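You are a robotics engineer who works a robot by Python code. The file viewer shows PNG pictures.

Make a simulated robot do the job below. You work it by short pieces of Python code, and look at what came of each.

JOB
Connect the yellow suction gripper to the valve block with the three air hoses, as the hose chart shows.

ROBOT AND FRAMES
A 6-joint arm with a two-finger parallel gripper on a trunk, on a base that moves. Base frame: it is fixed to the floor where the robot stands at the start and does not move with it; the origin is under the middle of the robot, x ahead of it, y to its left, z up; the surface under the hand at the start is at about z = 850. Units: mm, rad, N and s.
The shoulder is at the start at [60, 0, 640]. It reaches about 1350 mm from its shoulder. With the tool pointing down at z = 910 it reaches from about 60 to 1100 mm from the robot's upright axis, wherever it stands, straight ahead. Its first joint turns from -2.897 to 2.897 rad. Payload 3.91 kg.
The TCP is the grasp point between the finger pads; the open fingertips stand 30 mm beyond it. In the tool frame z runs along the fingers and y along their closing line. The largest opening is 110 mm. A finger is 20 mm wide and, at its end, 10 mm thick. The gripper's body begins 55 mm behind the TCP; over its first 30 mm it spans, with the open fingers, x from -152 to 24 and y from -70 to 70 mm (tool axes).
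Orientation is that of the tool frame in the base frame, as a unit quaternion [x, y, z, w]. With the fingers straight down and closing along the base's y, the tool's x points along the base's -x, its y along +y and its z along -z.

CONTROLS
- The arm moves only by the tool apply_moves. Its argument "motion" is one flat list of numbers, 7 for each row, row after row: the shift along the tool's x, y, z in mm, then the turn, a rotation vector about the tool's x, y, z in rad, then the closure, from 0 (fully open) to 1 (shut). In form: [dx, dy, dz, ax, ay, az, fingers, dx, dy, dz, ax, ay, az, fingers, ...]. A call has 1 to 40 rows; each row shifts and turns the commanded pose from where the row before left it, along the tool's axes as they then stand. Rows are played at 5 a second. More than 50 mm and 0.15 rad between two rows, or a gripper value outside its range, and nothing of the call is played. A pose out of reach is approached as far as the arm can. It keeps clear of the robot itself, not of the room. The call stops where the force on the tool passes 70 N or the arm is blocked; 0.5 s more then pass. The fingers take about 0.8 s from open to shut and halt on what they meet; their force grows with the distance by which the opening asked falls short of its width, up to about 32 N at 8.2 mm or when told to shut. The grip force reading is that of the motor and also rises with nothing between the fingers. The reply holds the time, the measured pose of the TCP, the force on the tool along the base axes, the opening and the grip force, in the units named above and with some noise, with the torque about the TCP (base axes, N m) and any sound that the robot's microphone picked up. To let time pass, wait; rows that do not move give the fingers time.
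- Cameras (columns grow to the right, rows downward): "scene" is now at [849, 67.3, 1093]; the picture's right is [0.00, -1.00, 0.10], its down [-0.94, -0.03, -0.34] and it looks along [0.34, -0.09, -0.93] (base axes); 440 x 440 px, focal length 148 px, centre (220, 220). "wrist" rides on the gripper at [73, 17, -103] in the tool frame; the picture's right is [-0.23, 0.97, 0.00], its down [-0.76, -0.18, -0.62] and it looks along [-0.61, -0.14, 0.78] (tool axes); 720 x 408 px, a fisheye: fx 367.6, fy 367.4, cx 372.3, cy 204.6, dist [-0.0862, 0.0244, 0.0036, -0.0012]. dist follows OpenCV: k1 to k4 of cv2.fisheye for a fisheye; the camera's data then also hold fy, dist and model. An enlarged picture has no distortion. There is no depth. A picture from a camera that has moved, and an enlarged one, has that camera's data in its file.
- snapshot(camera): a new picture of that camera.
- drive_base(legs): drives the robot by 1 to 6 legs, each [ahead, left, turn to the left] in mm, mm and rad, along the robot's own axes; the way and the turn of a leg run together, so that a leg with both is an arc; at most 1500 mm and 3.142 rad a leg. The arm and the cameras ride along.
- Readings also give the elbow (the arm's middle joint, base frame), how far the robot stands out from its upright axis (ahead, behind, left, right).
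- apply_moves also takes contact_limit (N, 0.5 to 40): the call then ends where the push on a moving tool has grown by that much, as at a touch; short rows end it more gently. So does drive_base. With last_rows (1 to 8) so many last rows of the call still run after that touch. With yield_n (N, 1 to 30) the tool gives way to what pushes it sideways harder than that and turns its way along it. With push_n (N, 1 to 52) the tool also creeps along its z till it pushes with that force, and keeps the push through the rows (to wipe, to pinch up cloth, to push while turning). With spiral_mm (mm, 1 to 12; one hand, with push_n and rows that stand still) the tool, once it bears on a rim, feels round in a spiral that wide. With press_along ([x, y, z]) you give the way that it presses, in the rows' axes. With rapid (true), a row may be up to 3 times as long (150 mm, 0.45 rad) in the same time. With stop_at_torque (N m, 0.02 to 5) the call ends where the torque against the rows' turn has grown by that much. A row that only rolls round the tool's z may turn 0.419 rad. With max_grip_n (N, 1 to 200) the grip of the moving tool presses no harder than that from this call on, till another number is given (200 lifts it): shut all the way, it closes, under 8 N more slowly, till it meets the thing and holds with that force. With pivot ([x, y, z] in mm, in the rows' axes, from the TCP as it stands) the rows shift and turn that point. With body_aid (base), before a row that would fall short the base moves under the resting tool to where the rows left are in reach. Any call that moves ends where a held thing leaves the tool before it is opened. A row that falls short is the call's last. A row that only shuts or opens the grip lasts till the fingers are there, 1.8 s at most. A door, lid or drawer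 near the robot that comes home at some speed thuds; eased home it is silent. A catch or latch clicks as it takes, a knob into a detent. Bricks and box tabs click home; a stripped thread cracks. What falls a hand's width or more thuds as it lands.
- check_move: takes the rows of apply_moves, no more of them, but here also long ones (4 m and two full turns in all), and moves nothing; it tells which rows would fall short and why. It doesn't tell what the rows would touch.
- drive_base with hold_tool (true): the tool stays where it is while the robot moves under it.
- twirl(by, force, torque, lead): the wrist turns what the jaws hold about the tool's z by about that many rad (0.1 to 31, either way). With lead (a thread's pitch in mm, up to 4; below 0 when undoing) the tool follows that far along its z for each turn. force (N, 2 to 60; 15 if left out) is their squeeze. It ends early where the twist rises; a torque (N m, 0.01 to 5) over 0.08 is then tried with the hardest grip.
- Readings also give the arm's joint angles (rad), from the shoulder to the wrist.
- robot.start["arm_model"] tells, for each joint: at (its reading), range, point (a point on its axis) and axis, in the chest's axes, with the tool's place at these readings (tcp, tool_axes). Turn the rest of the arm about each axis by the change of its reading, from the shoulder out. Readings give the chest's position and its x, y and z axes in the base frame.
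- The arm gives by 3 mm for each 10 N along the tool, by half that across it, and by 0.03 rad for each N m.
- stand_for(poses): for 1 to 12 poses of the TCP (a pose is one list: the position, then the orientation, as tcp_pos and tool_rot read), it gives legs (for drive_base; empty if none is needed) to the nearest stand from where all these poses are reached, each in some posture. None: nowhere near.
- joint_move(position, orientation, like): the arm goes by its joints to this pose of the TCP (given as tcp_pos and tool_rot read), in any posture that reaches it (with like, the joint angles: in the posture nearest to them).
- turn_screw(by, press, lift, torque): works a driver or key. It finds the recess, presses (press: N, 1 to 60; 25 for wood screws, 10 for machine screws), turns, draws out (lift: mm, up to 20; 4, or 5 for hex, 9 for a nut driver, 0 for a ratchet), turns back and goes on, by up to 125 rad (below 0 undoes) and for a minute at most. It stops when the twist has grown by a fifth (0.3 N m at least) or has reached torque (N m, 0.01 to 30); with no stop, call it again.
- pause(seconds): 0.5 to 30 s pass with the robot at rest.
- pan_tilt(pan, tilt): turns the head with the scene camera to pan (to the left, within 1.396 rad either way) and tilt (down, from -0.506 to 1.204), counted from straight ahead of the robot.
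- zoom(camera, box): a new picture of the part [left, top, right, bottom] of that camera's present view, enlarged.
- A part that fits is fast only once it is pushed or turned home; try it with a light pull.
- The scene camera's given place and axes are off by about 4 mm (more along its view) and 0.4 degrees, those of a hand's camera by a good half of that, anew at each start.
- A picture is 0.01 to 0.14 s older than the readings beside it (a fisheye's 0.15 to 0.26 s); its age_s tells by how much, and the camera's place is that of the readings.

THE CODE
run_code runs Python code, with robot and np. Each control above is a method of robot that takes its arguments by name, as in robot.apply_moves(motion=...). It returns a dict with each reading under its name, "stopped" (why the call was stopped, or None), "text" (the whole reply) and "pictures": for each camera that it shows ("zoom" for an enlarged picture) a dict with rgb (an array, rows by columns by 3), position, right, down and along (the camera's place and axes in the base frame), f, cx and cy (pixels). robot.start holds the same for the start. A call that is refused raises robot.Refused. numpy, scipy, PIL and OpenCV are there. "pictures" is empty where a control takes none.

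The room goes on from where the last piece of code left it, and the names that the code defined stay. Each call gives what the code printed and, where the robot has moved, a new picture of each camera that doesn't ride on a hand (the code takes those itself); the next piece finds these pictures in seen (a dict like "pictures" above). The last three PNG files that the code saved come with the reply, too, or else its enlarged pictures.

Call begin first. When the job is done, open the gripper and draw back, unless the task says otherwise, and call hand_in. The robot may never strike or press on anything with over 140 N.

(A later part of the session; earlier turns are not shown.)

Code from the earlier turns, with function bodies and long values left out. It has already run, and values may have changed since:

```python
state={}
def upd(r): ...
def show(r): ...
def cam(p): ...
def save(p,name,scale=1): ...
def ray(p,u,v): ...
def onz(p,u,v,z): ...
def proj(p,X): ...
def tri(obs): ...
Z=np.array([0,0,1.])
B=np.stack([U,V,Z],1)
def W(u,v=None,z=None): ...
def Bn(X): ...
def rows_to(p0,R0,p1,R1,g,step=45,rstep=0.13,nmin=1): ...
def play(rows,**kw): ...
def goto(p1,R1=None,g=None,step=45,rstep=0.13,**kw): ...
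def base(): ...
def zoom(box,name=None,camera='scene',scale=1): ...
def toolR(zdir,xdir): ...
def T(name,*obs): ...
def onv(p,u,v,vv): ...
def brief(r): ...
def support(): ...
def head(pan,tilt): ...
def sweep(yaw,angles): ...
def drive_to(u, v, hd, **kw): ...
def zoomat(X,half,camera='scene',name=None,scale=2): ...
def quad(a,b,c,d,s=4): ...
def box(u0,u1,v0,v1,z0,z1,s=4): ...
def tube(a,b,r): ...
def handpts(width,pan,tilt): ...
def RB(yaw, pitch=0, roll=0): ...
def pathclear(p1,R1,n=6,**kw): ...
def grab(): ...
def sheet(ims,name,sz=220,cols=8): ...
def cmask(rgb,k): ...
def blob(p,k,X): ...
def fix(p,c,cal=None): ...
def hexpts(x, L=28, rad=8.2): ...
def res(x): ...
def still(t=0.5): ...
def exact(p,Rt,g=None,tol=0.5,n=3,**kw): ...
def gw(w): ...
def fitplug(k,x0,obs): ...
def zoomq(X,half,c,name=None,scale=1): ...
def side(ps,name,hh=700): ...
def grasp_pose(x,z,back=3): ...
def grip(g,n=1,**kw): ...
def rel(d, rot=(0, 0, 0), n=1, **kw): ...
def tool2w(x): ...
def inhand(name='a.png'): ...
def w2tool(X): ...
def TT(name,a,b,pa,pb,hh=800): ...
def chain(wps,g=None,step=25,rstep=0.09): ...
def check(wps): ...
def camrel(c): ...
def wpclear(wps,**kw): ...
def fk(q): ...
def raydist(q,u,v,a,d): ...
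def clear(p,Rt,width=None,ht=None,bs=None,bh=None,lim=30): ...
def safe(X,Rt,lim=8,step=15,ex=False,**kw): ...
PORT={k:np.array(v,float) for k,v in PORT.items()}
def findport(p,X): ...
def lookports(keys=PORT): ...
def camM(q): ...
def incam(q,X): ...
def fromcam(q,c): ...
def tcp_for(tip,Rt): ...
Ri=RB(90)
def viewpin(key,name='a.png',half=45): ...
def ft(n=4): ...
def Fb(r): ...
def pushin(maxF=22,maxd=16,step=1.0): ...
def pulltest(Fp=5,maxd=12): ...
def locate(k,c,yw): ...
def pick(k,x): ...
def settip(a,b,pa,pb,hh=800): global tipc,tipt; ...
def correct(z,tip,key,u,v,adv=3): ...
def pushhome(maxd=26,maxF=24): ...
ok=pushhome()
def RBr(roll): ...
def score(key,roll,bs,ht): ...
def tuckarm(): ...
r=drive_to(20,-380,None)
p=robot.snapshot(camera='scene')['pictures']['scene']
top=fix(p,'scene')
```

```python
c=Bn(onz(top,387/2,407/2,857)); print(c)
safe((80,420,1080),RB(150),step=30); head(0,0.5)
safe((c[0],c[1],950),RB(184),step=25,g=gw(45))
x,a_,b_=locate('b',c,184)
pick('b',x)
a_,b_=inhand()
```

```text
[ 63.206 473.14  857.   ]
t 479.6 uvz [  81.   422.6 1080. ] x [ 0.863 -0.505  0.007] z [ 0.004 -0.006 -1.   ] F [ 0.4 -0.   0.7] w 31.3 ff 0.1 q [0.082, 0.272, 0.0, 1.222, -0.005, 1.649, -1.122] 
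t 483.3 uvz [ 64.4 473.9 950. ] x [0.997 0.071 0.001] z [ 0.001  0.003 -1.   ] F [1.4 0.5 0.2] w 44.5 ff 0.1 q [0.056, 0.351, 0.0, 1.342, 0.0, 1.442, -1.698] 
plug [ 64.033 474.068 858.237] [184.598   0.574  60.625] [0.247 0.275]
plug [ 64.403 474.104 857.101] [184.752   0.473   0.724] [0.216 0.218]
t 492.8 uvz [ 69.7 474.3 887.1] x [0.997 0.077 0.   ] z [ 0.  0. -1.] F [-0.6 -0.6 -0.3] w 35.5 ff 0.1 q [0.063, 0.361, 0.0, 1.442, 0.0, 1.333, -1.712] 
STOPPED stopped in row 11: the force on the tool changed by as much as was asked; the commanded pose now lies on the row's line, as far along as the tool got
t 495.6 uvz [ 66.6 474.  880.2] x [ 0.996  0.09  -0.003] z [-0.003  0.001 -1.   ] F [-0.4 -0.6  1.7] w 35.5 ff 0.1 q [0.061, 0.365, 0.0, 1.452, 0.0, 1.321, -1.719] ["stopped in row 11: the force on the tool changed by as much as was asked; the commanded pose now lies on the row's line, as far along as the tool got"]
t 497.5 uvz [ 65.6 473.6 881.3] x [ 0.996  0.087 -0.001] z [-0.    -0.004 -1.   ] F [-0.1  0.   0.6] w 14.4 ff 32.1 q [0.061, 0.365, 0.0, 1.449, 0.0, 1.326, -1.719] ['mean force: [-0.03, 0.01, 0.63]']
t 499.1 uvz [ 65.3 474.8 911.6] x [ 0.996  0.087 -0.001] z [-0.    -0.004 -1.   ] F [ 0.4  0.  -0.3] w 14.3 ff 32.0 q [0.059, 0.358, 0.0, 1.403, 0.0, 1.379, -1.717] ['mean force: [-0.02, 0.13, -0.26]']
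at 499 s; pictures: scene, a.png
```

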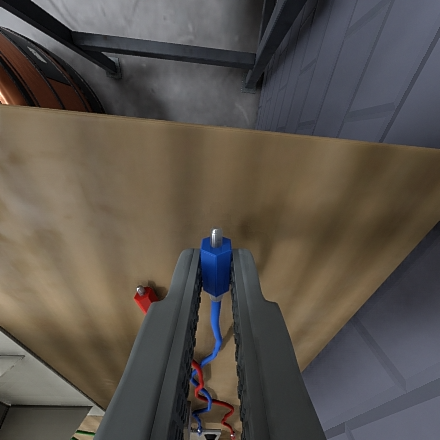

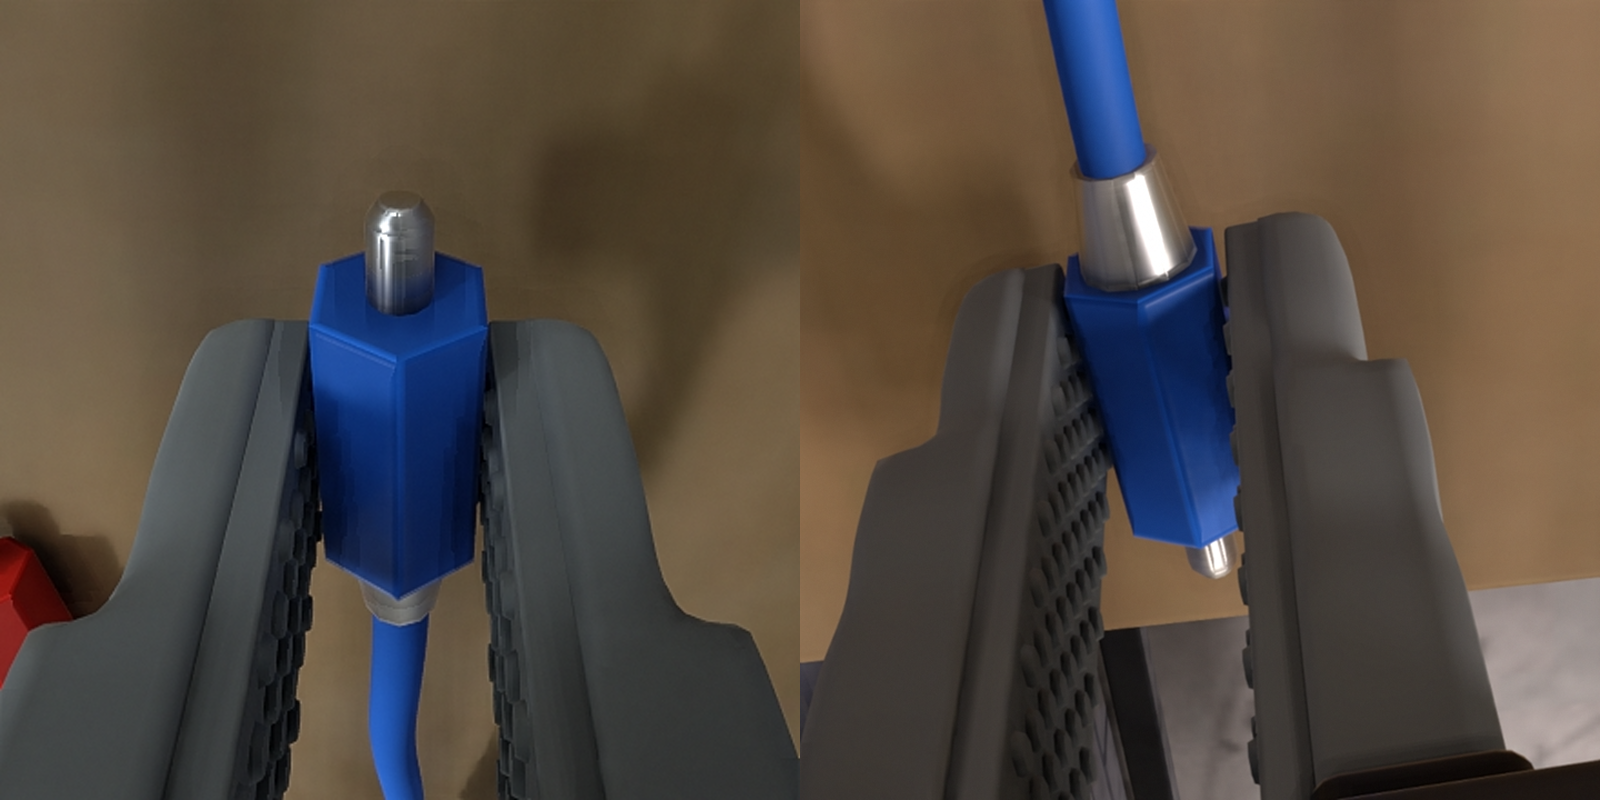

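```python
settip(a_,b_,(398,200),(1213,569))
safe((30,535,950),RB(175)); safe((20,535,1100),RB(175)); 
head(0,0.2);head(1.0,0.2);head(1.0,0.8); still()
pA_=robot.snapshot(camera='scene')['pictures']['scene']
save(pA_,'a.png',2)
```

```text
tip [-24.53   -2.288  23.394] [  4.84    0.838 161.466] [1.1, 1.1]
t 500.7 uvz [ 30.7 533.8 949.6] x [ 0.996 -0.087  0.   ] z [ 0.001  0.004 -1.   ] F [ 0.6 -0.1 -0.3] w 14.3 ff 32.3 q [0.014, 0.457, 0.0, 1.182, 0.0, 1.492, -1.496] 
t 503.6 uvz [  19.9  535.9 1100. ] x [ 0.996 -0.087  0.   ] z [ 0.001  0.004 -1.   ] F [-0.2  0.1 -0.7] w 14.3 ff 32.3 q [0.002, 0.517, 0.0, 0.806, 0.0, 1.808, -1.484]
at 508 s; pictures: scene, a.png
```

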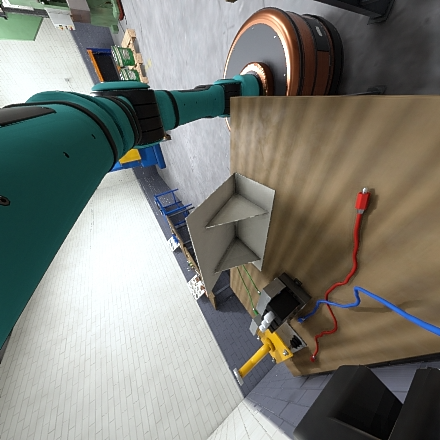

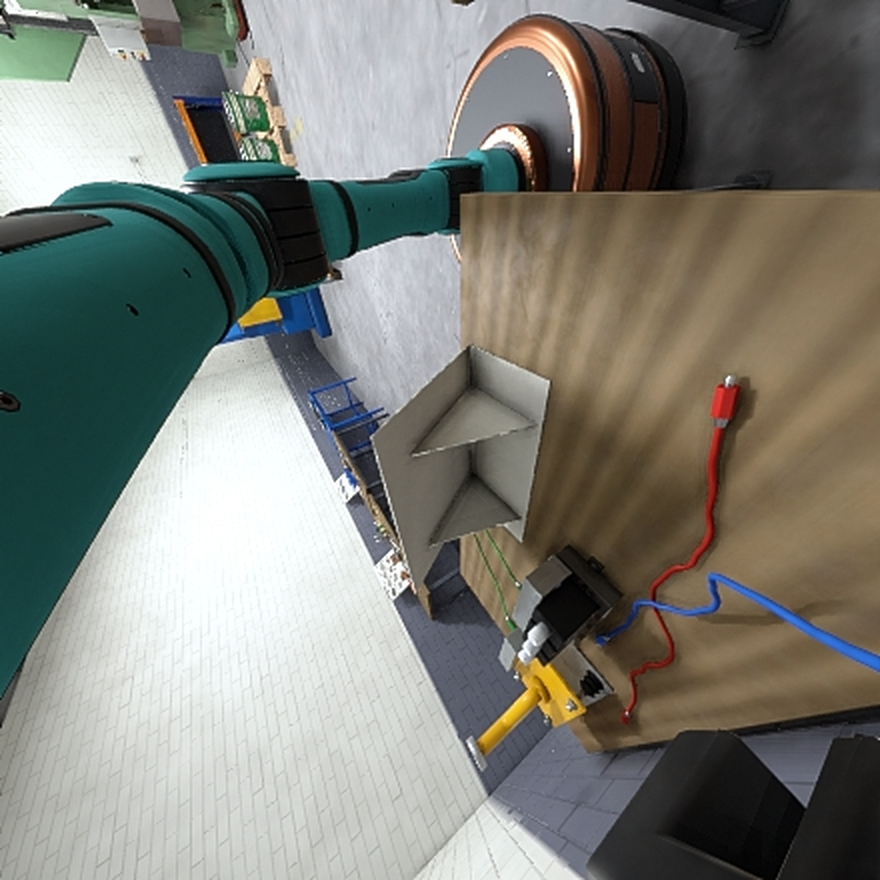

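```python
lift=[(W(150,480,1230),RB(160,25)),(W(260,470,1380),RB(130,55)),(W(300,450,1530),RB(95,85)),(W(260,380,1690),RB(80,100))]
print(check(lift),wpclear(lift))
ims=[]
for wp in lift:
    r=play(chain([wp],step=15,rstep=0.06)); brief(r); still(1)
    ims.append(robot.snapshot(camera='scene')['pictures']['scene'])
side(ims,'a.png',450)
```

```text
would fall short: row 8 (row 8: the arm is stretched; short by 38.0 mm and 0.07 rad; no clear posture reaches the last pose from here; it does with the base 300.0 mm ahead and 0.0 to the left; with body_aid the robot looks for a place from which the rows are in reach) [{}, {}, {}, {}]
t 512.4 uvz [ 151.1  479.7 1229.3] x [ 0.853 -0.312 -0.419] z [-0.396  0.135 -0.908] F [ 0.5 -0.1 -0.8] w 14.3 ff 31.5 q [0.269, 0.513, 0.0, 0.59, 0.471, 1.963, -1.292] 
t 516.7 uvz [ 259.5  469.  1381.3] x [ 0.368 -0.435 -0.822] z [-0.529  0.629 -0.57 ] F [ 0.5  0.5 -1.1] w 14.3 ff 31.7 q [0.485, 0.553, 0.0, 0.332, 0.873, 1.689, -0.812] 
t 521.2 uvz [ 301.1  449.6 1529.6] x [ 0.007 -0.09  -0.996] z [-0.089  0.992 -0.09 ] F [-0.1 -0.6 -0.9] w 14.3 ff 32.0 q [0.485, 0.314, 0.0, 0.62, 0.763, 0.901, -0.593] 
t 525.4 uvz [ 265.   383.9 1672.3] x [ 0.022  0.156 -0.987] z [0.152 0.976 0.158] F [-0.6 -0.4 -0.3] w 14.3 ff 32.2 q [0.4, 0.379, 0.0, 0.248, 0.34, 0.806, -0.199] ['out of reach, approached as far as the arm can: row 12 (row 12: the arm is stretched; short by 16.0 mm and 0.035 rad)']
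at 527 s; pictures: scene, a.png
```

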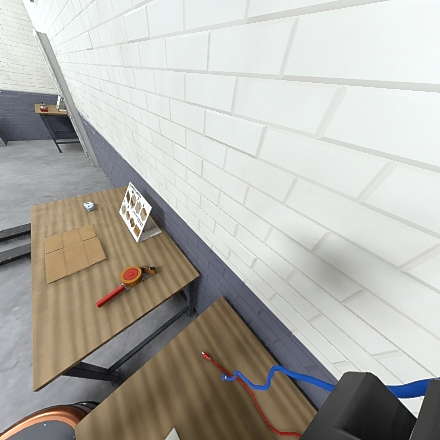

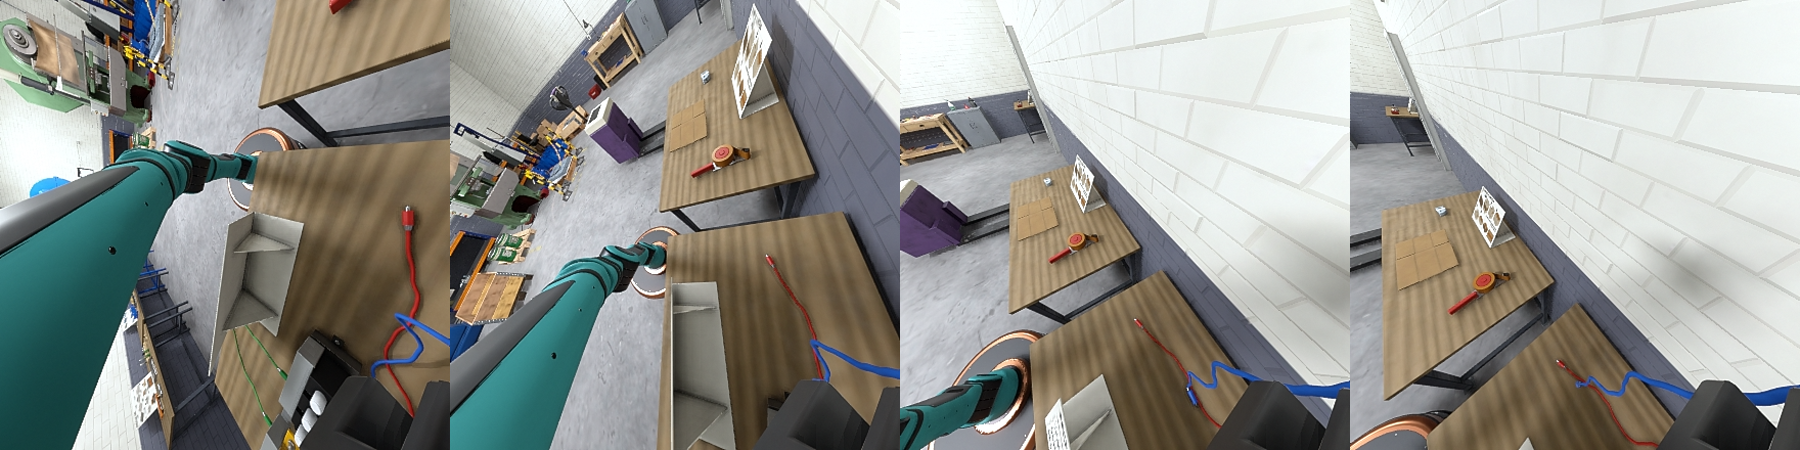

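```python
r=play(chain([(W(60,330,1690),RB(90,100)),(W(20,110,1700),RB(90,95))],step=15)); brief(r)
head(1.0,0);head(0,0);head(-1.2,0);head(-1.2,0.8)
def carry():
    drive_to(20,-640,None)
    drive_to(1640,-640,np.pi); still(1)
    r=play(chain([(W(1220,-760,1700),RB(195,95))],step=15)); brief(r)
    drive_to(1600,260,None); still(1); brief(state['r'])
    b=Bn([*base()[:2],0])
    r=robot.drive_base(legs=[[float(b[0]-1552),0,0]],hold_tool=True); upd(r); brief(r); print(Bn([*base()[:2],0])); still(2)
carry()
save(robot.snapshot(camera='scene')['pictures']['scene'],'a.png',2)
```

```text
t 536.9 uvz [  15.3  111.2 1699.3] x [ 0.008  0.085 -0.996] z [0.005 0.996 0.086] F [-0.2 -0.2 -0.9] w 14.3 ff 31.7 q [-0.016, -0.213, 0.0, 0.895, -0.03, 0.801, 0.012] 
base [  21. -641.] 89.9 None
base [1638.1 -640.1] 180.6 None
t 561.9 uvz [1220.7 -761.  1700.1] x [-0.085 -0.02  -0.996] z [-0.963 -0.257  0.087] F [ 0.3 -0.  -0.8] w 14.3 ff 31.6 q [-0.394, -0.29, 0.0, 0.946, -0.19, 0.833, 0.113] 
base [1598.6  245.8] 180.9 None
t 567.9 uvz [1179.   125.3 1700.5] x [-0.084 -0.022 -0.996] z [-0.96  -0.267  0.087] F [ 1.2 -0.5 -0.4] w 14.3 ff 32.1 q [-0.393, -0.288, 0.0, 0.946, -0.188, 0.834, 0.113] ['mean force: [0.0, -0.13, -0.42]']
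t 569.7 uvz [1181.1  125.5 1699.7] x [-0.084 -0.022 -0.996] z [-0.96  -0.267  0.087] F [ 0.2  1.3 -0.4] w 14.3 ff 31.8 q [-0.531, -0.34, 0.0, 0.972, -0.361, 0.881, 0.209] 
[1550.849  249.977    0.   ]
at 572 s; pictures: scene, a.png
```

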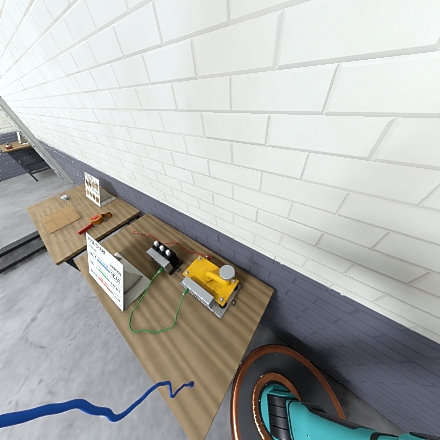

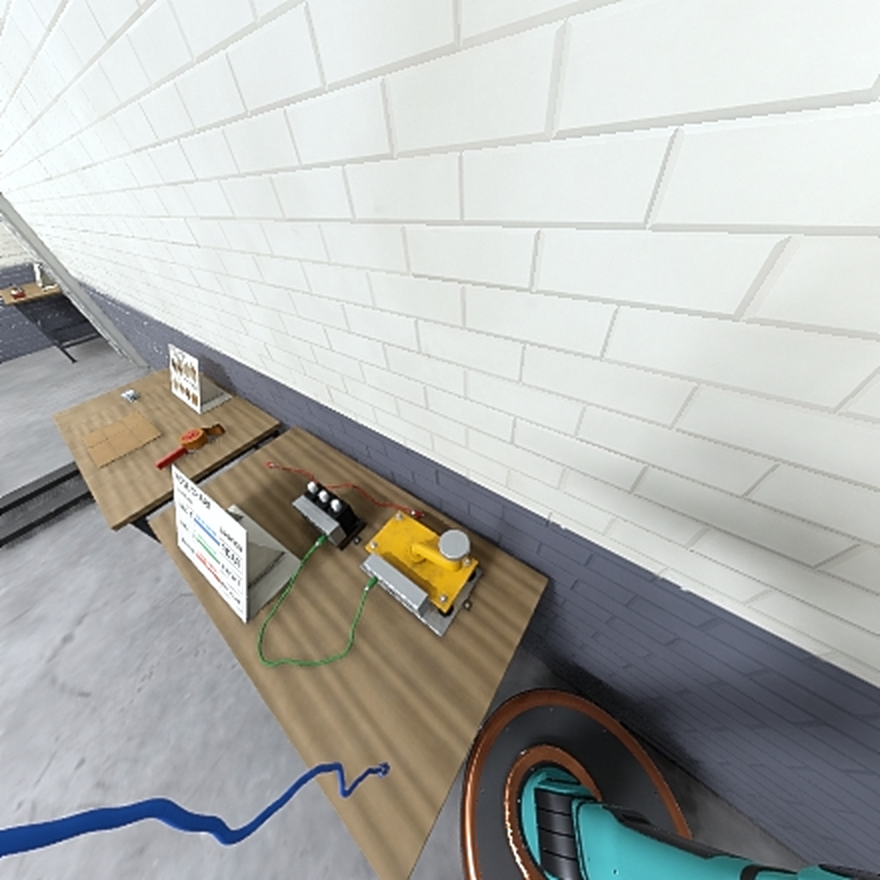

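```python
lay=[(W(1160,190,1620),RB(195,90)),(W(1125,185,1550),RB(195,80)),(W(1020,160,1430),RB(190,60)),(W(900,140,1290),RB(175,35)),(W(810,170,1150),RB(150,12)),(W(770,225,1040),RB(120,0)),(W(730,285,985),RB(100,0))]
print(check(lay)); print(wpclear(lay))
r=play(chain(lay[:5],step=15,rstep=0.06)); brief(r)
pA_=robot.snapshot(camera='scene')['pictures']['scene']
head(-1.39,0.6)
r=play(chain(lay[5:],step=15,rstep=0.06)); brief(r); still()
pB_=robot.snapshot(camera='scene')['pictures']['scene']
side([pA_,pB_],'a.png',700)
save(robot.snapshot(camera='wrist')['pictures']['wrist'],'b.png',1.5)
pobs={k:[] for k in PORT}; lookports(['BLOW','VAC1'])
```

```text
every row is in reach
[{}, {}, {}, {}, {}, {}, {}]
t 587.9 uvz [ 808.2  170.5 1150. ] x [ 0.846 -0.491 -0.208] z [-0.179  0.107 -0.978] F [ 0.2 -0.6 -1.5] w 14.3 ff 31.7 q [-0.134, 0.117, 0.0, 1.299, -0.131, 1.559, 0.67] 
t 593.4 uvz [729.4 285.1 984.3] x [ 0.173 -0.985 -0.001] z [-0.002  0.001 -1.   ] F [-0.4  0.5 -0.5] w 14.3 ff 32.1 q [0.066, 0.278, 0.0, 1.382, 0.002, 1.473, 1.347] 
   BLOW [530.5 343.7 912.6]
   VAC1 [591.9 343.7 912.1]
at 594 s; pictures: scene, a.png, b.png
```

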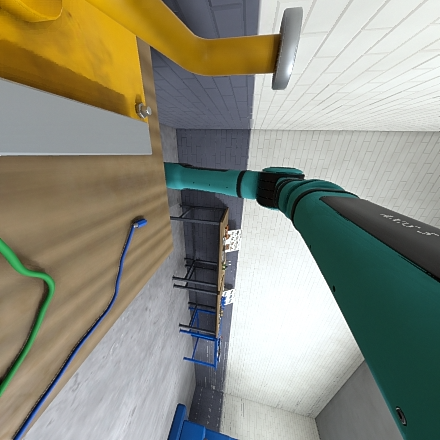

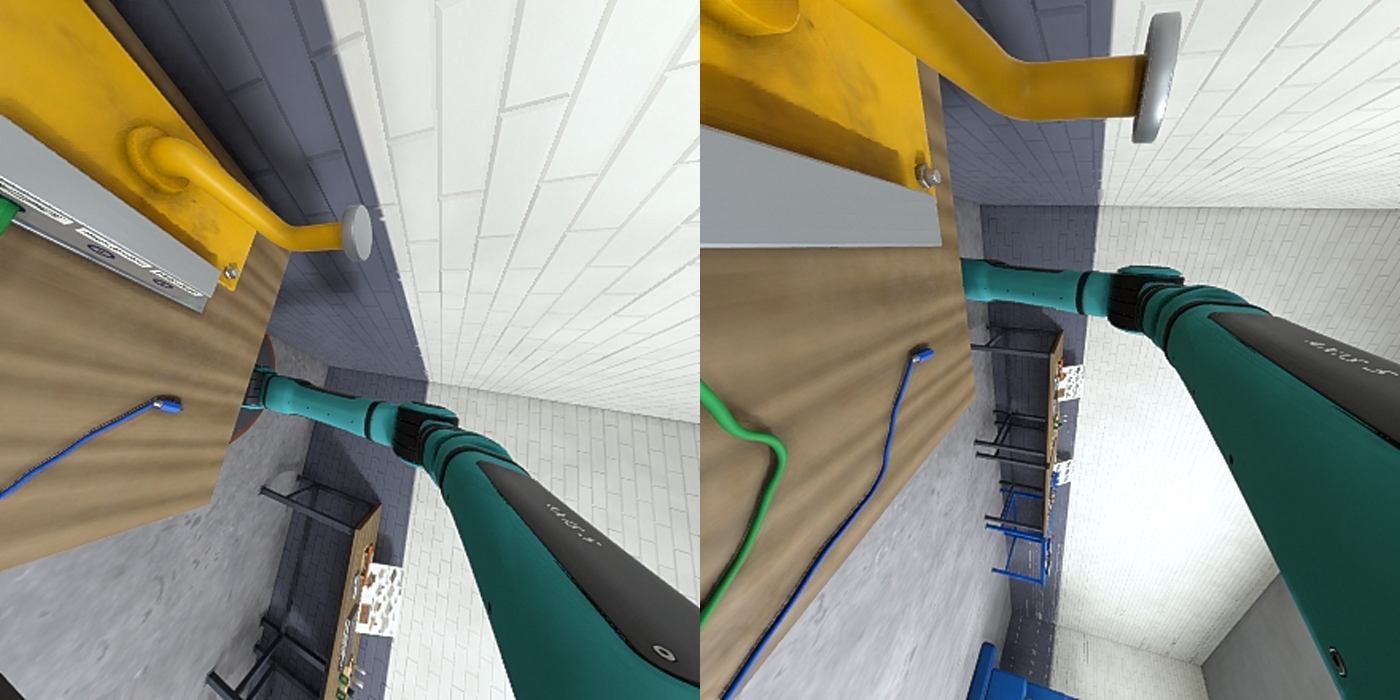

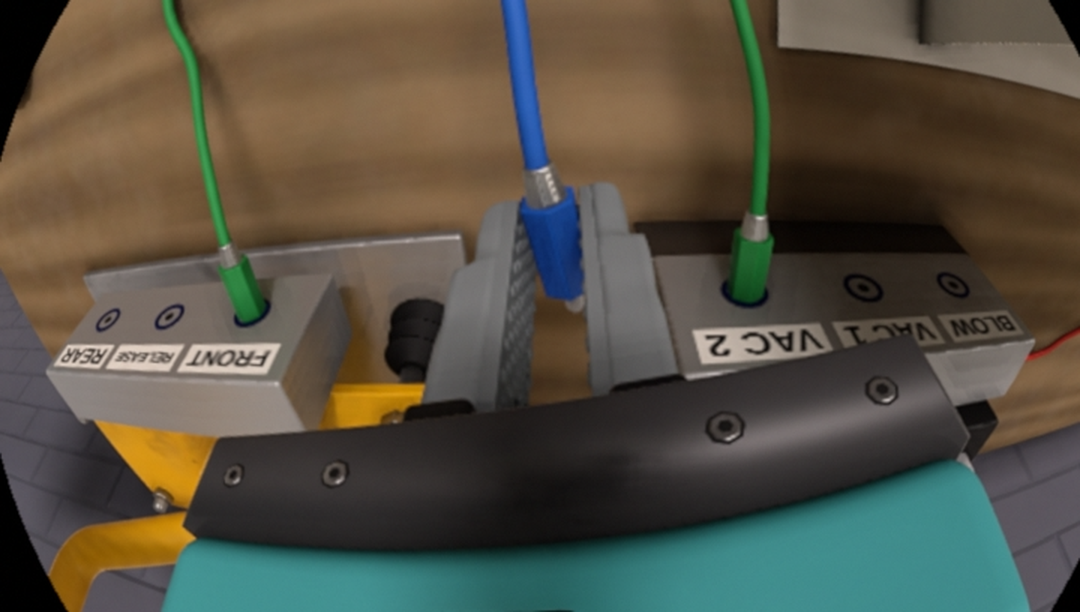

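```python
head(-1.39,0.8); tipt=np.array([-25.8,0,23.6])
safe((700,309,965),Ri); 
r=safe((593,309,965),Ri,step=8,contact_limit=5); print(Fb(still()))
r=safe((593,310,942),Ri,step=4,contact_limit=5); print(Fb(still()))
if not r['stopped']:
    safe(tcp_for(PORT['VAC1']+[0,-6,0],Ri),Ri,ex=True)
z,tip=viewpin('VAC1')
```

```text
{'finger-valve': 23}
t 596.6 uvz [700.7 308.9 965.6] x [ 0.005 -1.     0.001] z [ 0.002 -0.001 -1.   ] F [-0.5  0.8  0.4] w 14.3 ff 31.7 q [0.094, 0.335, 0.0, 1.337, 0.002, 1.468, 1.491] 
{'finger-valve': 23, 'body-chart': 12}
t 601.5 uvz [592.2 309.4 965.3] x [-0.004 -1.     0.001] z [ 0.002 -0.001 -1.   ] F [ 0.5 -0.3 -0.6] w 14.3 ff 32.3 q [0.086, 0.548, 0.0, 1.007, 0.002, 1.583, 1.508] 
[ 0.897  0.563 -0.27 ]
{'finger-valve': 22, 'body-chart': 16, 'head-valve': 18}
t 603.7 uvz [592.7 309.  941.3] x [-0.004 -1.     0.001] z [ 0.002 -0.001 -1.   ] F [-0.4  0.  -0.2] w 14.3 ff 32.2 q [0.086, 0.543, 0.0, 1.059, 0.002, 1.536, 1.506] 
[-0.201  0.21  -0.39 ]
{'finger-valve': 20, 'body-chart': 24, 'head-valve': 13, 'body-valve': 27}
t 607.9 uvz [594.6 311.2 938.1] x [-0.002 -1.    -0.008] z [-0.003  0.008 -1.   ] F [ 0.7  0.2 -0.1] w 14.3 ff 32.5 q [0.086, 0.539, 0.0, 1.073, -0.007, 1.52, 1.506] 
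tip [595.825 337.348 915.168]
at 608 s; pictures: scene, a.png
```

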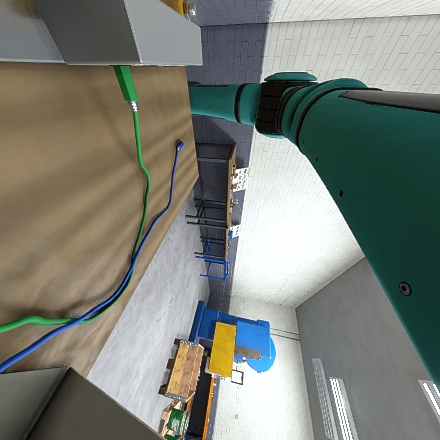

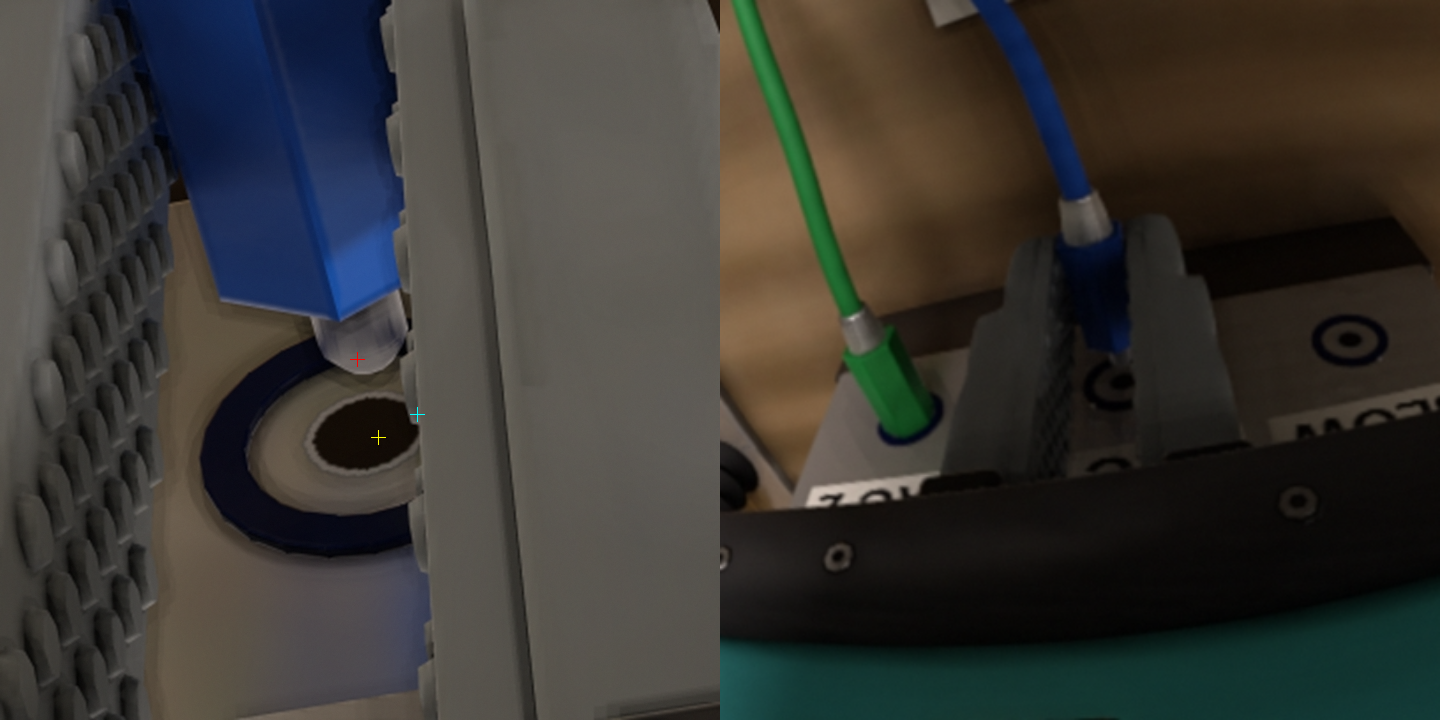

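```python
z,tip=correct(z,tip,'VAC1',361,434,adv=3.5)
```

```text
offset [ 1.106  6.352 -0.612]
t 609.3 uvz [595.  315.  938.7] x [-0.002 -1.    -0.008] z [-0.003  0.008 -1.   ] F [ 0.8 -0.  -1. ] w 14.3 ff 32.1 q [0.091, 0.538, 0.0, 1.077, -0.007, 1.52, 1.503] 
tip [595.715 340.506 915.066]
at 610 s; pictures: scene, a.png
```

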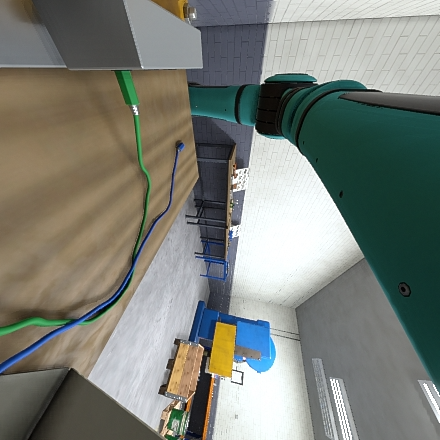

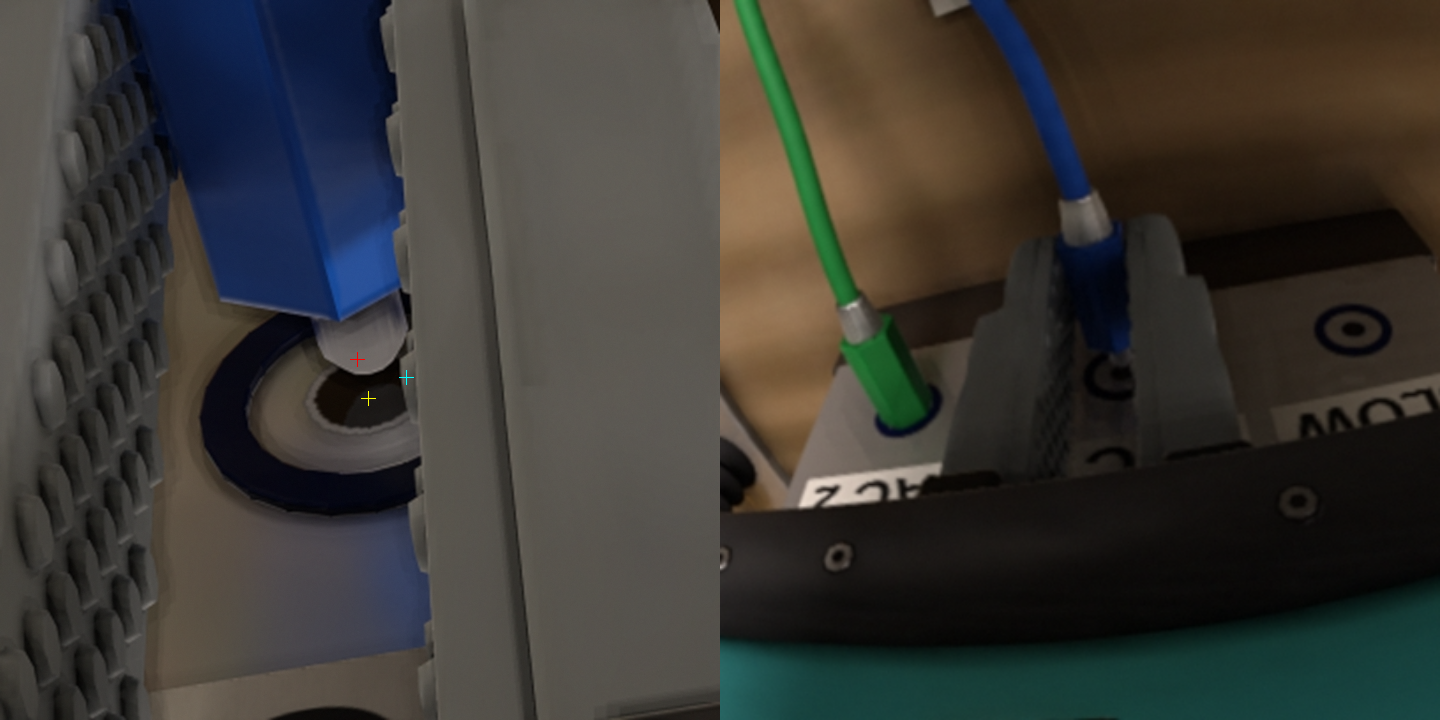

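```python
ok=pushhome(); print(ok)
if ok: print(pulltest(4.5,14))
z,tip=viewpin('VAC1')
```

```text
1 [593. 316. 936.] [ 0.   0.1 -0.6] []
2 [593. 316. 936.] [ 0.2  0.  -0.3] []
3 [595.1 317.3 939. ] [-0.2 -1.8  0.7] []
4 [594.3 318.6 939.1] [-0.2 -2.9  1.6] []
5 [594.4 319.  939.1] [-0.3 -3.4  1.1] []
6 [594.4 319.7 938. ] [-0.2 -5.   1.3] []
7 [594.3 320.3 938. ] [-0.3 -5.5  1.5] []
8 [595.2 319.6 937.4] [-0.1 -6.7  0.9] []
9 [595.2 320.2 937.5] [ 0.2 -8.2  1.1] []
10 [595.1 320.7 938.9] [  0.3 -11.   -0.7] []
11 [595.1 321.  938.9] [ -0.  -12.1   1.1] []
12 [595.  323.7 937.8] [  0.8 -13.8  -0.7] []
13 [593.9 325.  938.9] [ 0.3 -9.6  0.8] ['heard: snap']
14 [594.  325.6 938.9] [  0.3 -10.4   1. ] []
15 [594.5 326.8 937.3] [  0.6 -10.8  -0.8] []
16 [594.5 326.8 937.3] [  0.8 -11.5  -1.4] []
17 [595.  325.3 939.2] [  0.5 -14.2   0.3] []
18 [595.2 325.3 939.3] [ -2.8 -16.    1.3] []
True
pull 1 [595.  325.3 939.3] [  0.9 -14.5  -1.6] []
pull 2 [595.  325.3 939.3] [  1.7 -12.4  -1.8] []
pull 3 [595.2 325.3 939.2] [ -2.8 -11.5   1.1] []
pull 4 [595.1 325.2 939.2] [-0.6 -7.7  0.5] []
pull 5 [595.  325.2 939.1] [-0.2 -6.   1.1] []
pull 6 [595.  325.2 939.1] [ 0.3 -4.8  0.5] []
pull 7 [595.1 325.1 939.1] [ 0.4 -2.  -0.7] []
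pull 8 [595.  325.  939.1] [ 0.4  1.1 -1.6] []
pull 9 [595.  324.9 939. ] [ 0.4  4.8 -1.7] []
True
tip [597.212 351.138 916.268]
at 635 s; pictures: scene, a.png
```

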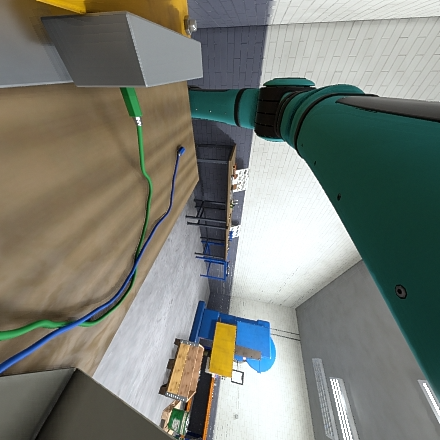

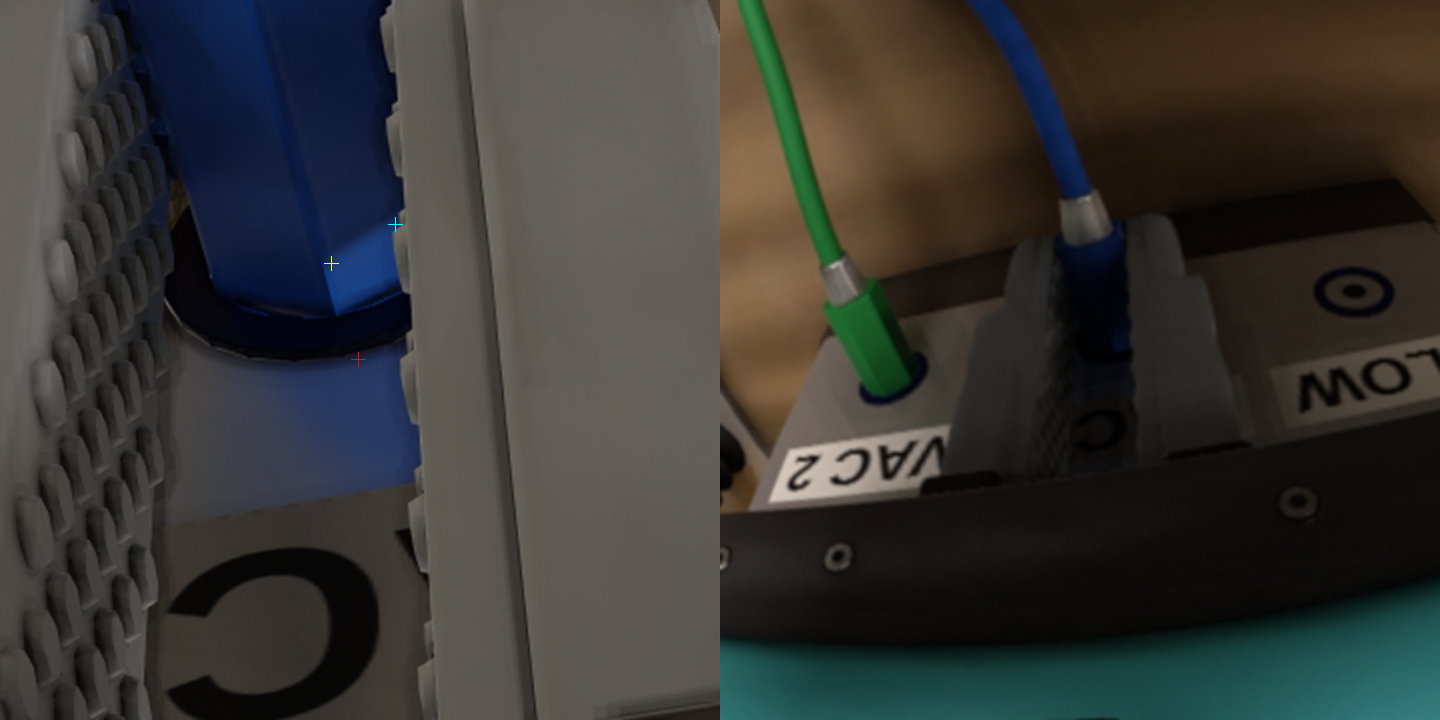

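```python
r=rel([0,1.5,0]); r=grip(gw(32),3); brief(r)
safe((595,323,970),Ri); safe((740,315,975),Ri); 
safe((830,230,1080),Ri); head(-1.39,0); head(0,0)
safe((880,80,1190),Ri); still()
p=robot.snapshot(camera='scene')['pictures']['scene']; save(p,'a.png',2); top=fix(p,'scene')
```

```text
t 636.8 uvz [595.4 325.  938.1] x [-0.004 -1.    -0.007] z [-0.001  0.007 -1.   ] F [-0.7  0.8  0.4] w 31.4 ff 0.1 q [0.101, 0.539, 0.0, 1.072, -0.007, 1.524, 1.491] ['mean force: [0.59, 0.74, -0.53]']
{'finger-valve': 7, 'head-valve': 16, 'body-chart': 24}
t 637.8 uvz [594.7 323.6 970.7] x [ 0.002 -1.     0.003] z [-0.004 -0.003 -1.   ] F [-0.8  0.  -0.9] w 31.4 ff 0.0 q [0.101, 0.545, 0.0, 1.004, 0.002, 1.587, 1.482] 
{'finger-valve': 11, 'body-chart': 18}
t 640.3 uvz [740.  314.9 974.3] x [ 0.005 -1.     0.003] z [ 0.005 -0.003 -1.   ] F [ 0.5  0.2 -0.3] w 31.4 ff 0.0 q [0.106, 0.267, 0.0, 1.417, 0.002, 1.459, 1.478] 
t 643.2 uvz [ 829.2  228.2 1079.4] x [-0.006 -1.    -0.003] z [-0.005  0.003 -1.   ] F [ 0.4 -0.6 -0.6] w 31.4 ff 0.1 q [-0.012, 0.11, 0.0, 1.428, -0.002, 1.597, 1.607] 
t 650.5 uvz [ 879.2   81.  1190.4] x [ 0.002 -1.    -0.005] z [ 0.004  0.005 -1.   ] F [0.5 0.4 0.2] w 31.4 ff 0.1 q [-0.251, 0.108, 0.0, 1.225, -0.003, 1.812, 1.838]
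at 651 s; pictures: scene, a.png
```

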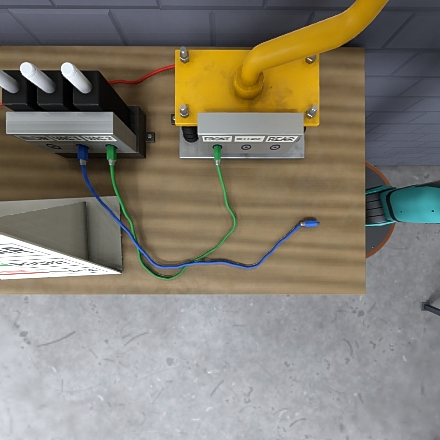

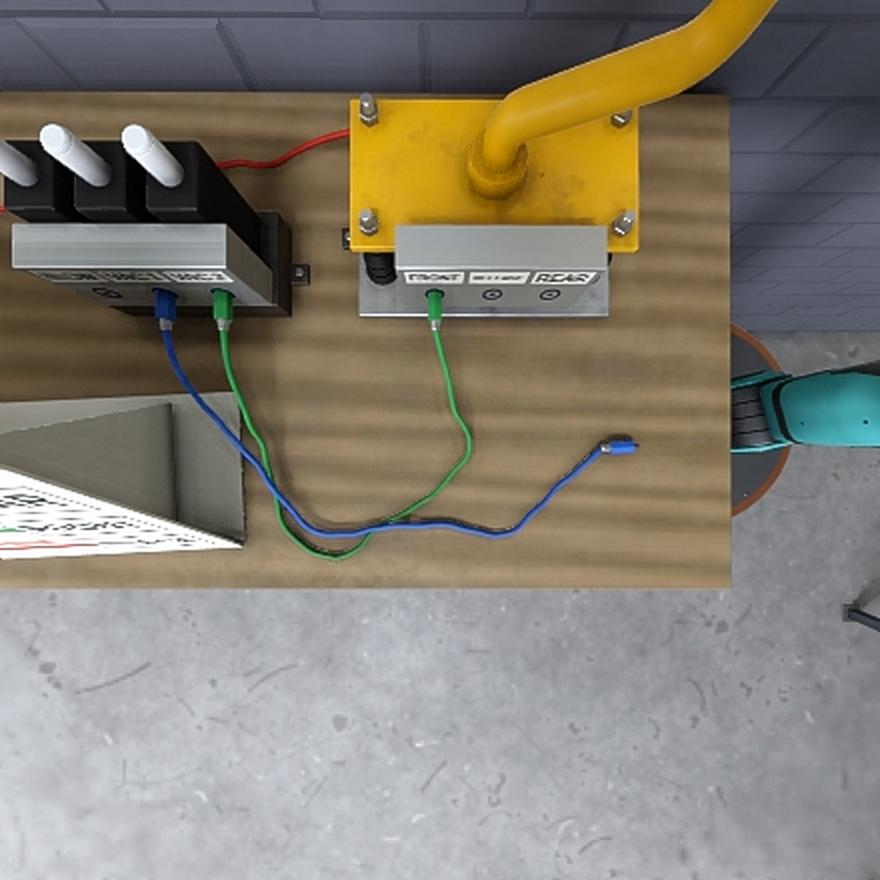

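```python
c=Bn(onz(top,621/2,447/2,857)); t_=Bn(onz(top,638/2,446/2,857)); print(c,t_); yw=3
safe((1050,150,1150),RB(110),step=30)
drive_to(1590,-40,None); brief(state['r'])
print(check([(W(c[0],c[1],1050),RB(50)),(W(c[0],c[1],950),RB(yw)),(W(c[0],c[1],880),RB(yw))]))
safe((c[0],c[1],1050),RB(50),step=25); head(0,0.5)
safe((c[0],c[1],950),RB(yw),g=gw(45))
x,a_,b_=locate('b',c,yw); side([a_,b_],'a.png',800)
```

```text
[1105.758  182.817  857.   ] [1126.828  184.086  857.   ]
t 653.2 uvz [1049.5  150.5 1151.4] x [ 0.341 -0.94   0.001] z [ 0.004  0.001 -1.   ] F [ 0.5  0.2 -0.2] w 31.4 ff 0.1 q [-0.201, -0.22, 0.0, 1.637, -0.002, 1.726, 1.44] 
base [1590.3  -34.8] 180.9 None
t 655.2 uvz [1088.4 -137.  1151.3] x [ 0.341 -0.94   0.   ] z [ 0.007  0.002 -1.   ] F [ 0.7 -0.7 -0.1] w 31.4 ff 0.1 q [-0.201, -0.22, 0.0, 1.637, -0.002, 1.726, 1.44] 
every row is in reach
t 659.4 uvz [1107.1  183.1 1049.9] x [-0.644 -0.765  0.004] z [-0.003 -0.003 -1.   ] F [-0.7 -0.4 -0.1] w 31.4 ff 0.0 q [0.503, -0.201, 0.0, 1.81, 0.003, 1.531, 1.785] 
t 663.6 uvz [1104.2  182.5  949.8] x [-0.998 -0.058 -0.001] z [ 0.001  0.003 -1.   ] F [-0.1  0.3 -0.7] w 44.4 ff 0.1 q [0.497, -0.188, 0.0, 1.981, -0.003, 1.349, 2.606] 
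plug [1103.539  183.504  854.193] [ 3.274 -3.009  5.042] [0.394 0.549]
at 664 s; pictures: scene, a.png
```

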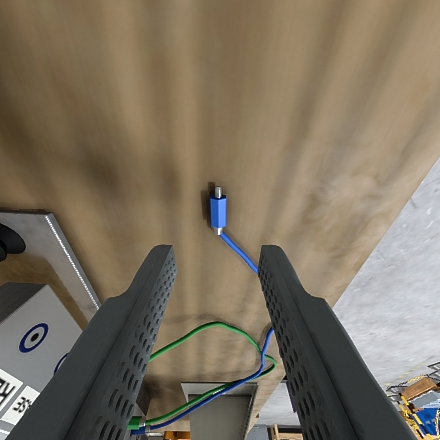

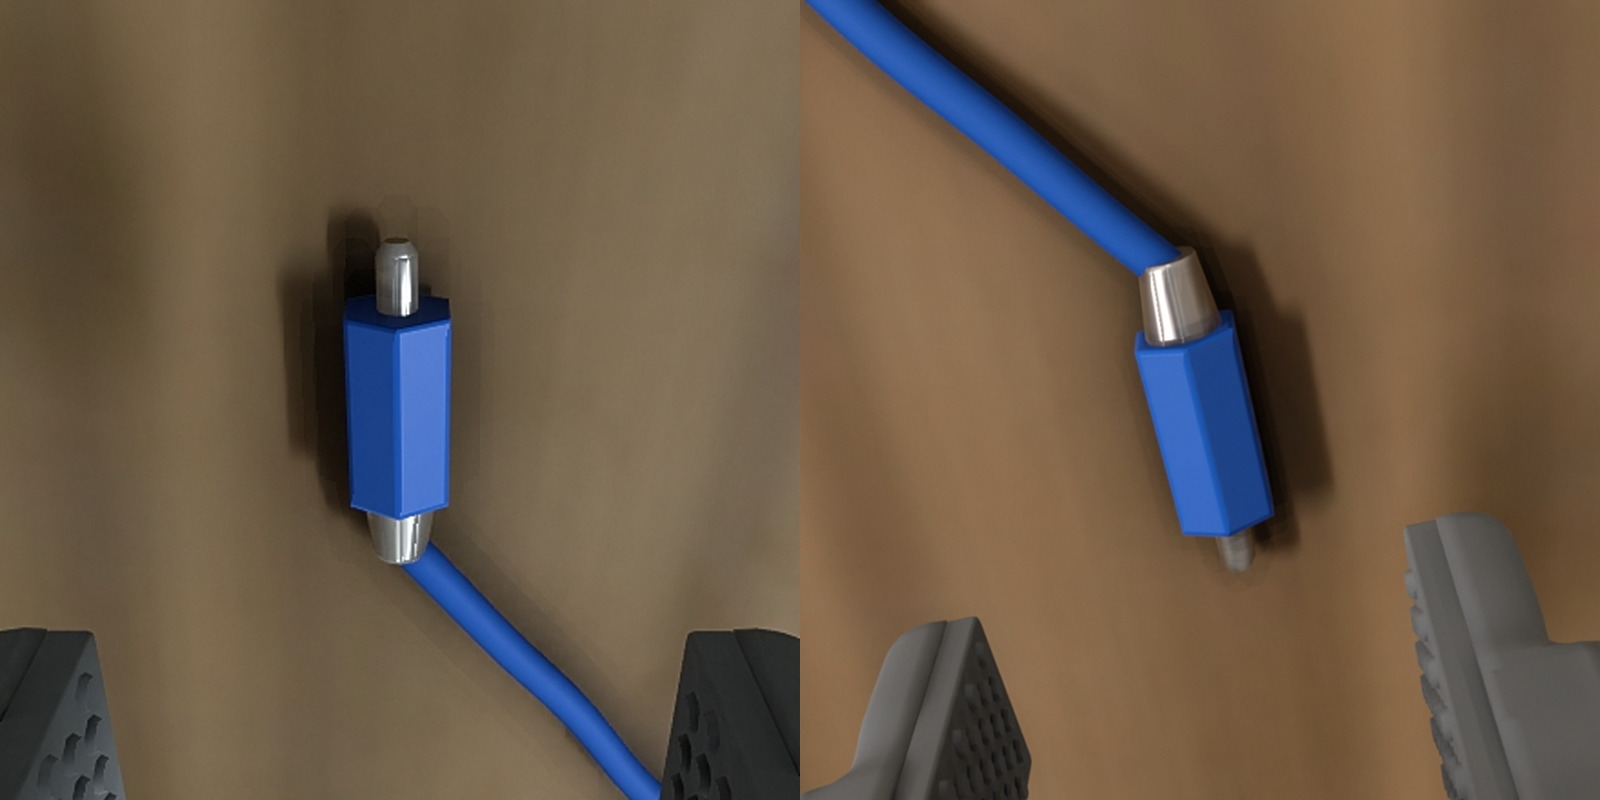

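```python
pick('b',x)
a_,b_=inhand()
for ht in ((1.39,0.8),(-1.39,0.8)):
    print(ht,clear(W(996.5,326,938),Ri,14,ht,lim=40))
```

```text
plug [1103.01   182.412  854.039] [ 3.815 -2.086  1.804] [0.524 0.434]
t 672.7 uvz [1100.   181.7  886.9] x [-0.998 -0.066 -0.001] z [ 0.001 -0.002 -1.   ] F [-0.8 -0.6  0.4] w 35.5 ff 0.0 q [0.494, -0.164, 0.0, 2.073, 0.002, 1.229, 2.599] ['mean force: [0.2, 0.02, 0.13]']
STOPPED stopped in row 11: the force on the tool changed by as much as was asked; the commanded pose now lies on the row's line, as far along as the tool got
t 675.3 uvz [1100.7  181.   880. ] x [-0.998 -0.066 -0.001] z [ 0.001 -0.002 -1.   ] F [-1.2  1.1  0.9] w 35.6 ff 0.2 q [0.494, -0.159, 0.0, 2.084, 0.0, 1.215, 2.601] ["stopped in row 11: the force on the tool changed by as much as was asked; the commanded pose now lies on the row's line, as far along as the tool got"]
t 677.4 uvz [1100.9  182.3  881.2] x [-0.998 -0.066 -0.003] z [ 0.003 -0.003 -1.   ] F [ 0.2 -0.4  0. ] w 14.9 ff 32.2 q [0.496, -0.159, 0.0, 2.082, 0.002, 1.22, 2.597] ['mean force: [0.03, -0.02, 0.0]']
t 679.0 uvz [1101.   181.7  911.1] x [-0.998 -0.066 -0.003] z [ 0.003 -0.003 -1.   ] F [-0.1 -0.3 -1.2] w 14.8 ff 31.7 q [0.494, -0.173, 0.0, 2.037, 0.002, 1.278, 2.599] ['mean force: [0.07, -0.2, -0.27]']
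(1.39, 0.8) {'finger-grip': 6, 'body-grip': 23, 'head-grip': 2}
(-1.39, 0.8) {'finger-grip': 6, 'body-grip': 23, 'head-grip': 1}
at 679 s; pictures: scene, a.png
```

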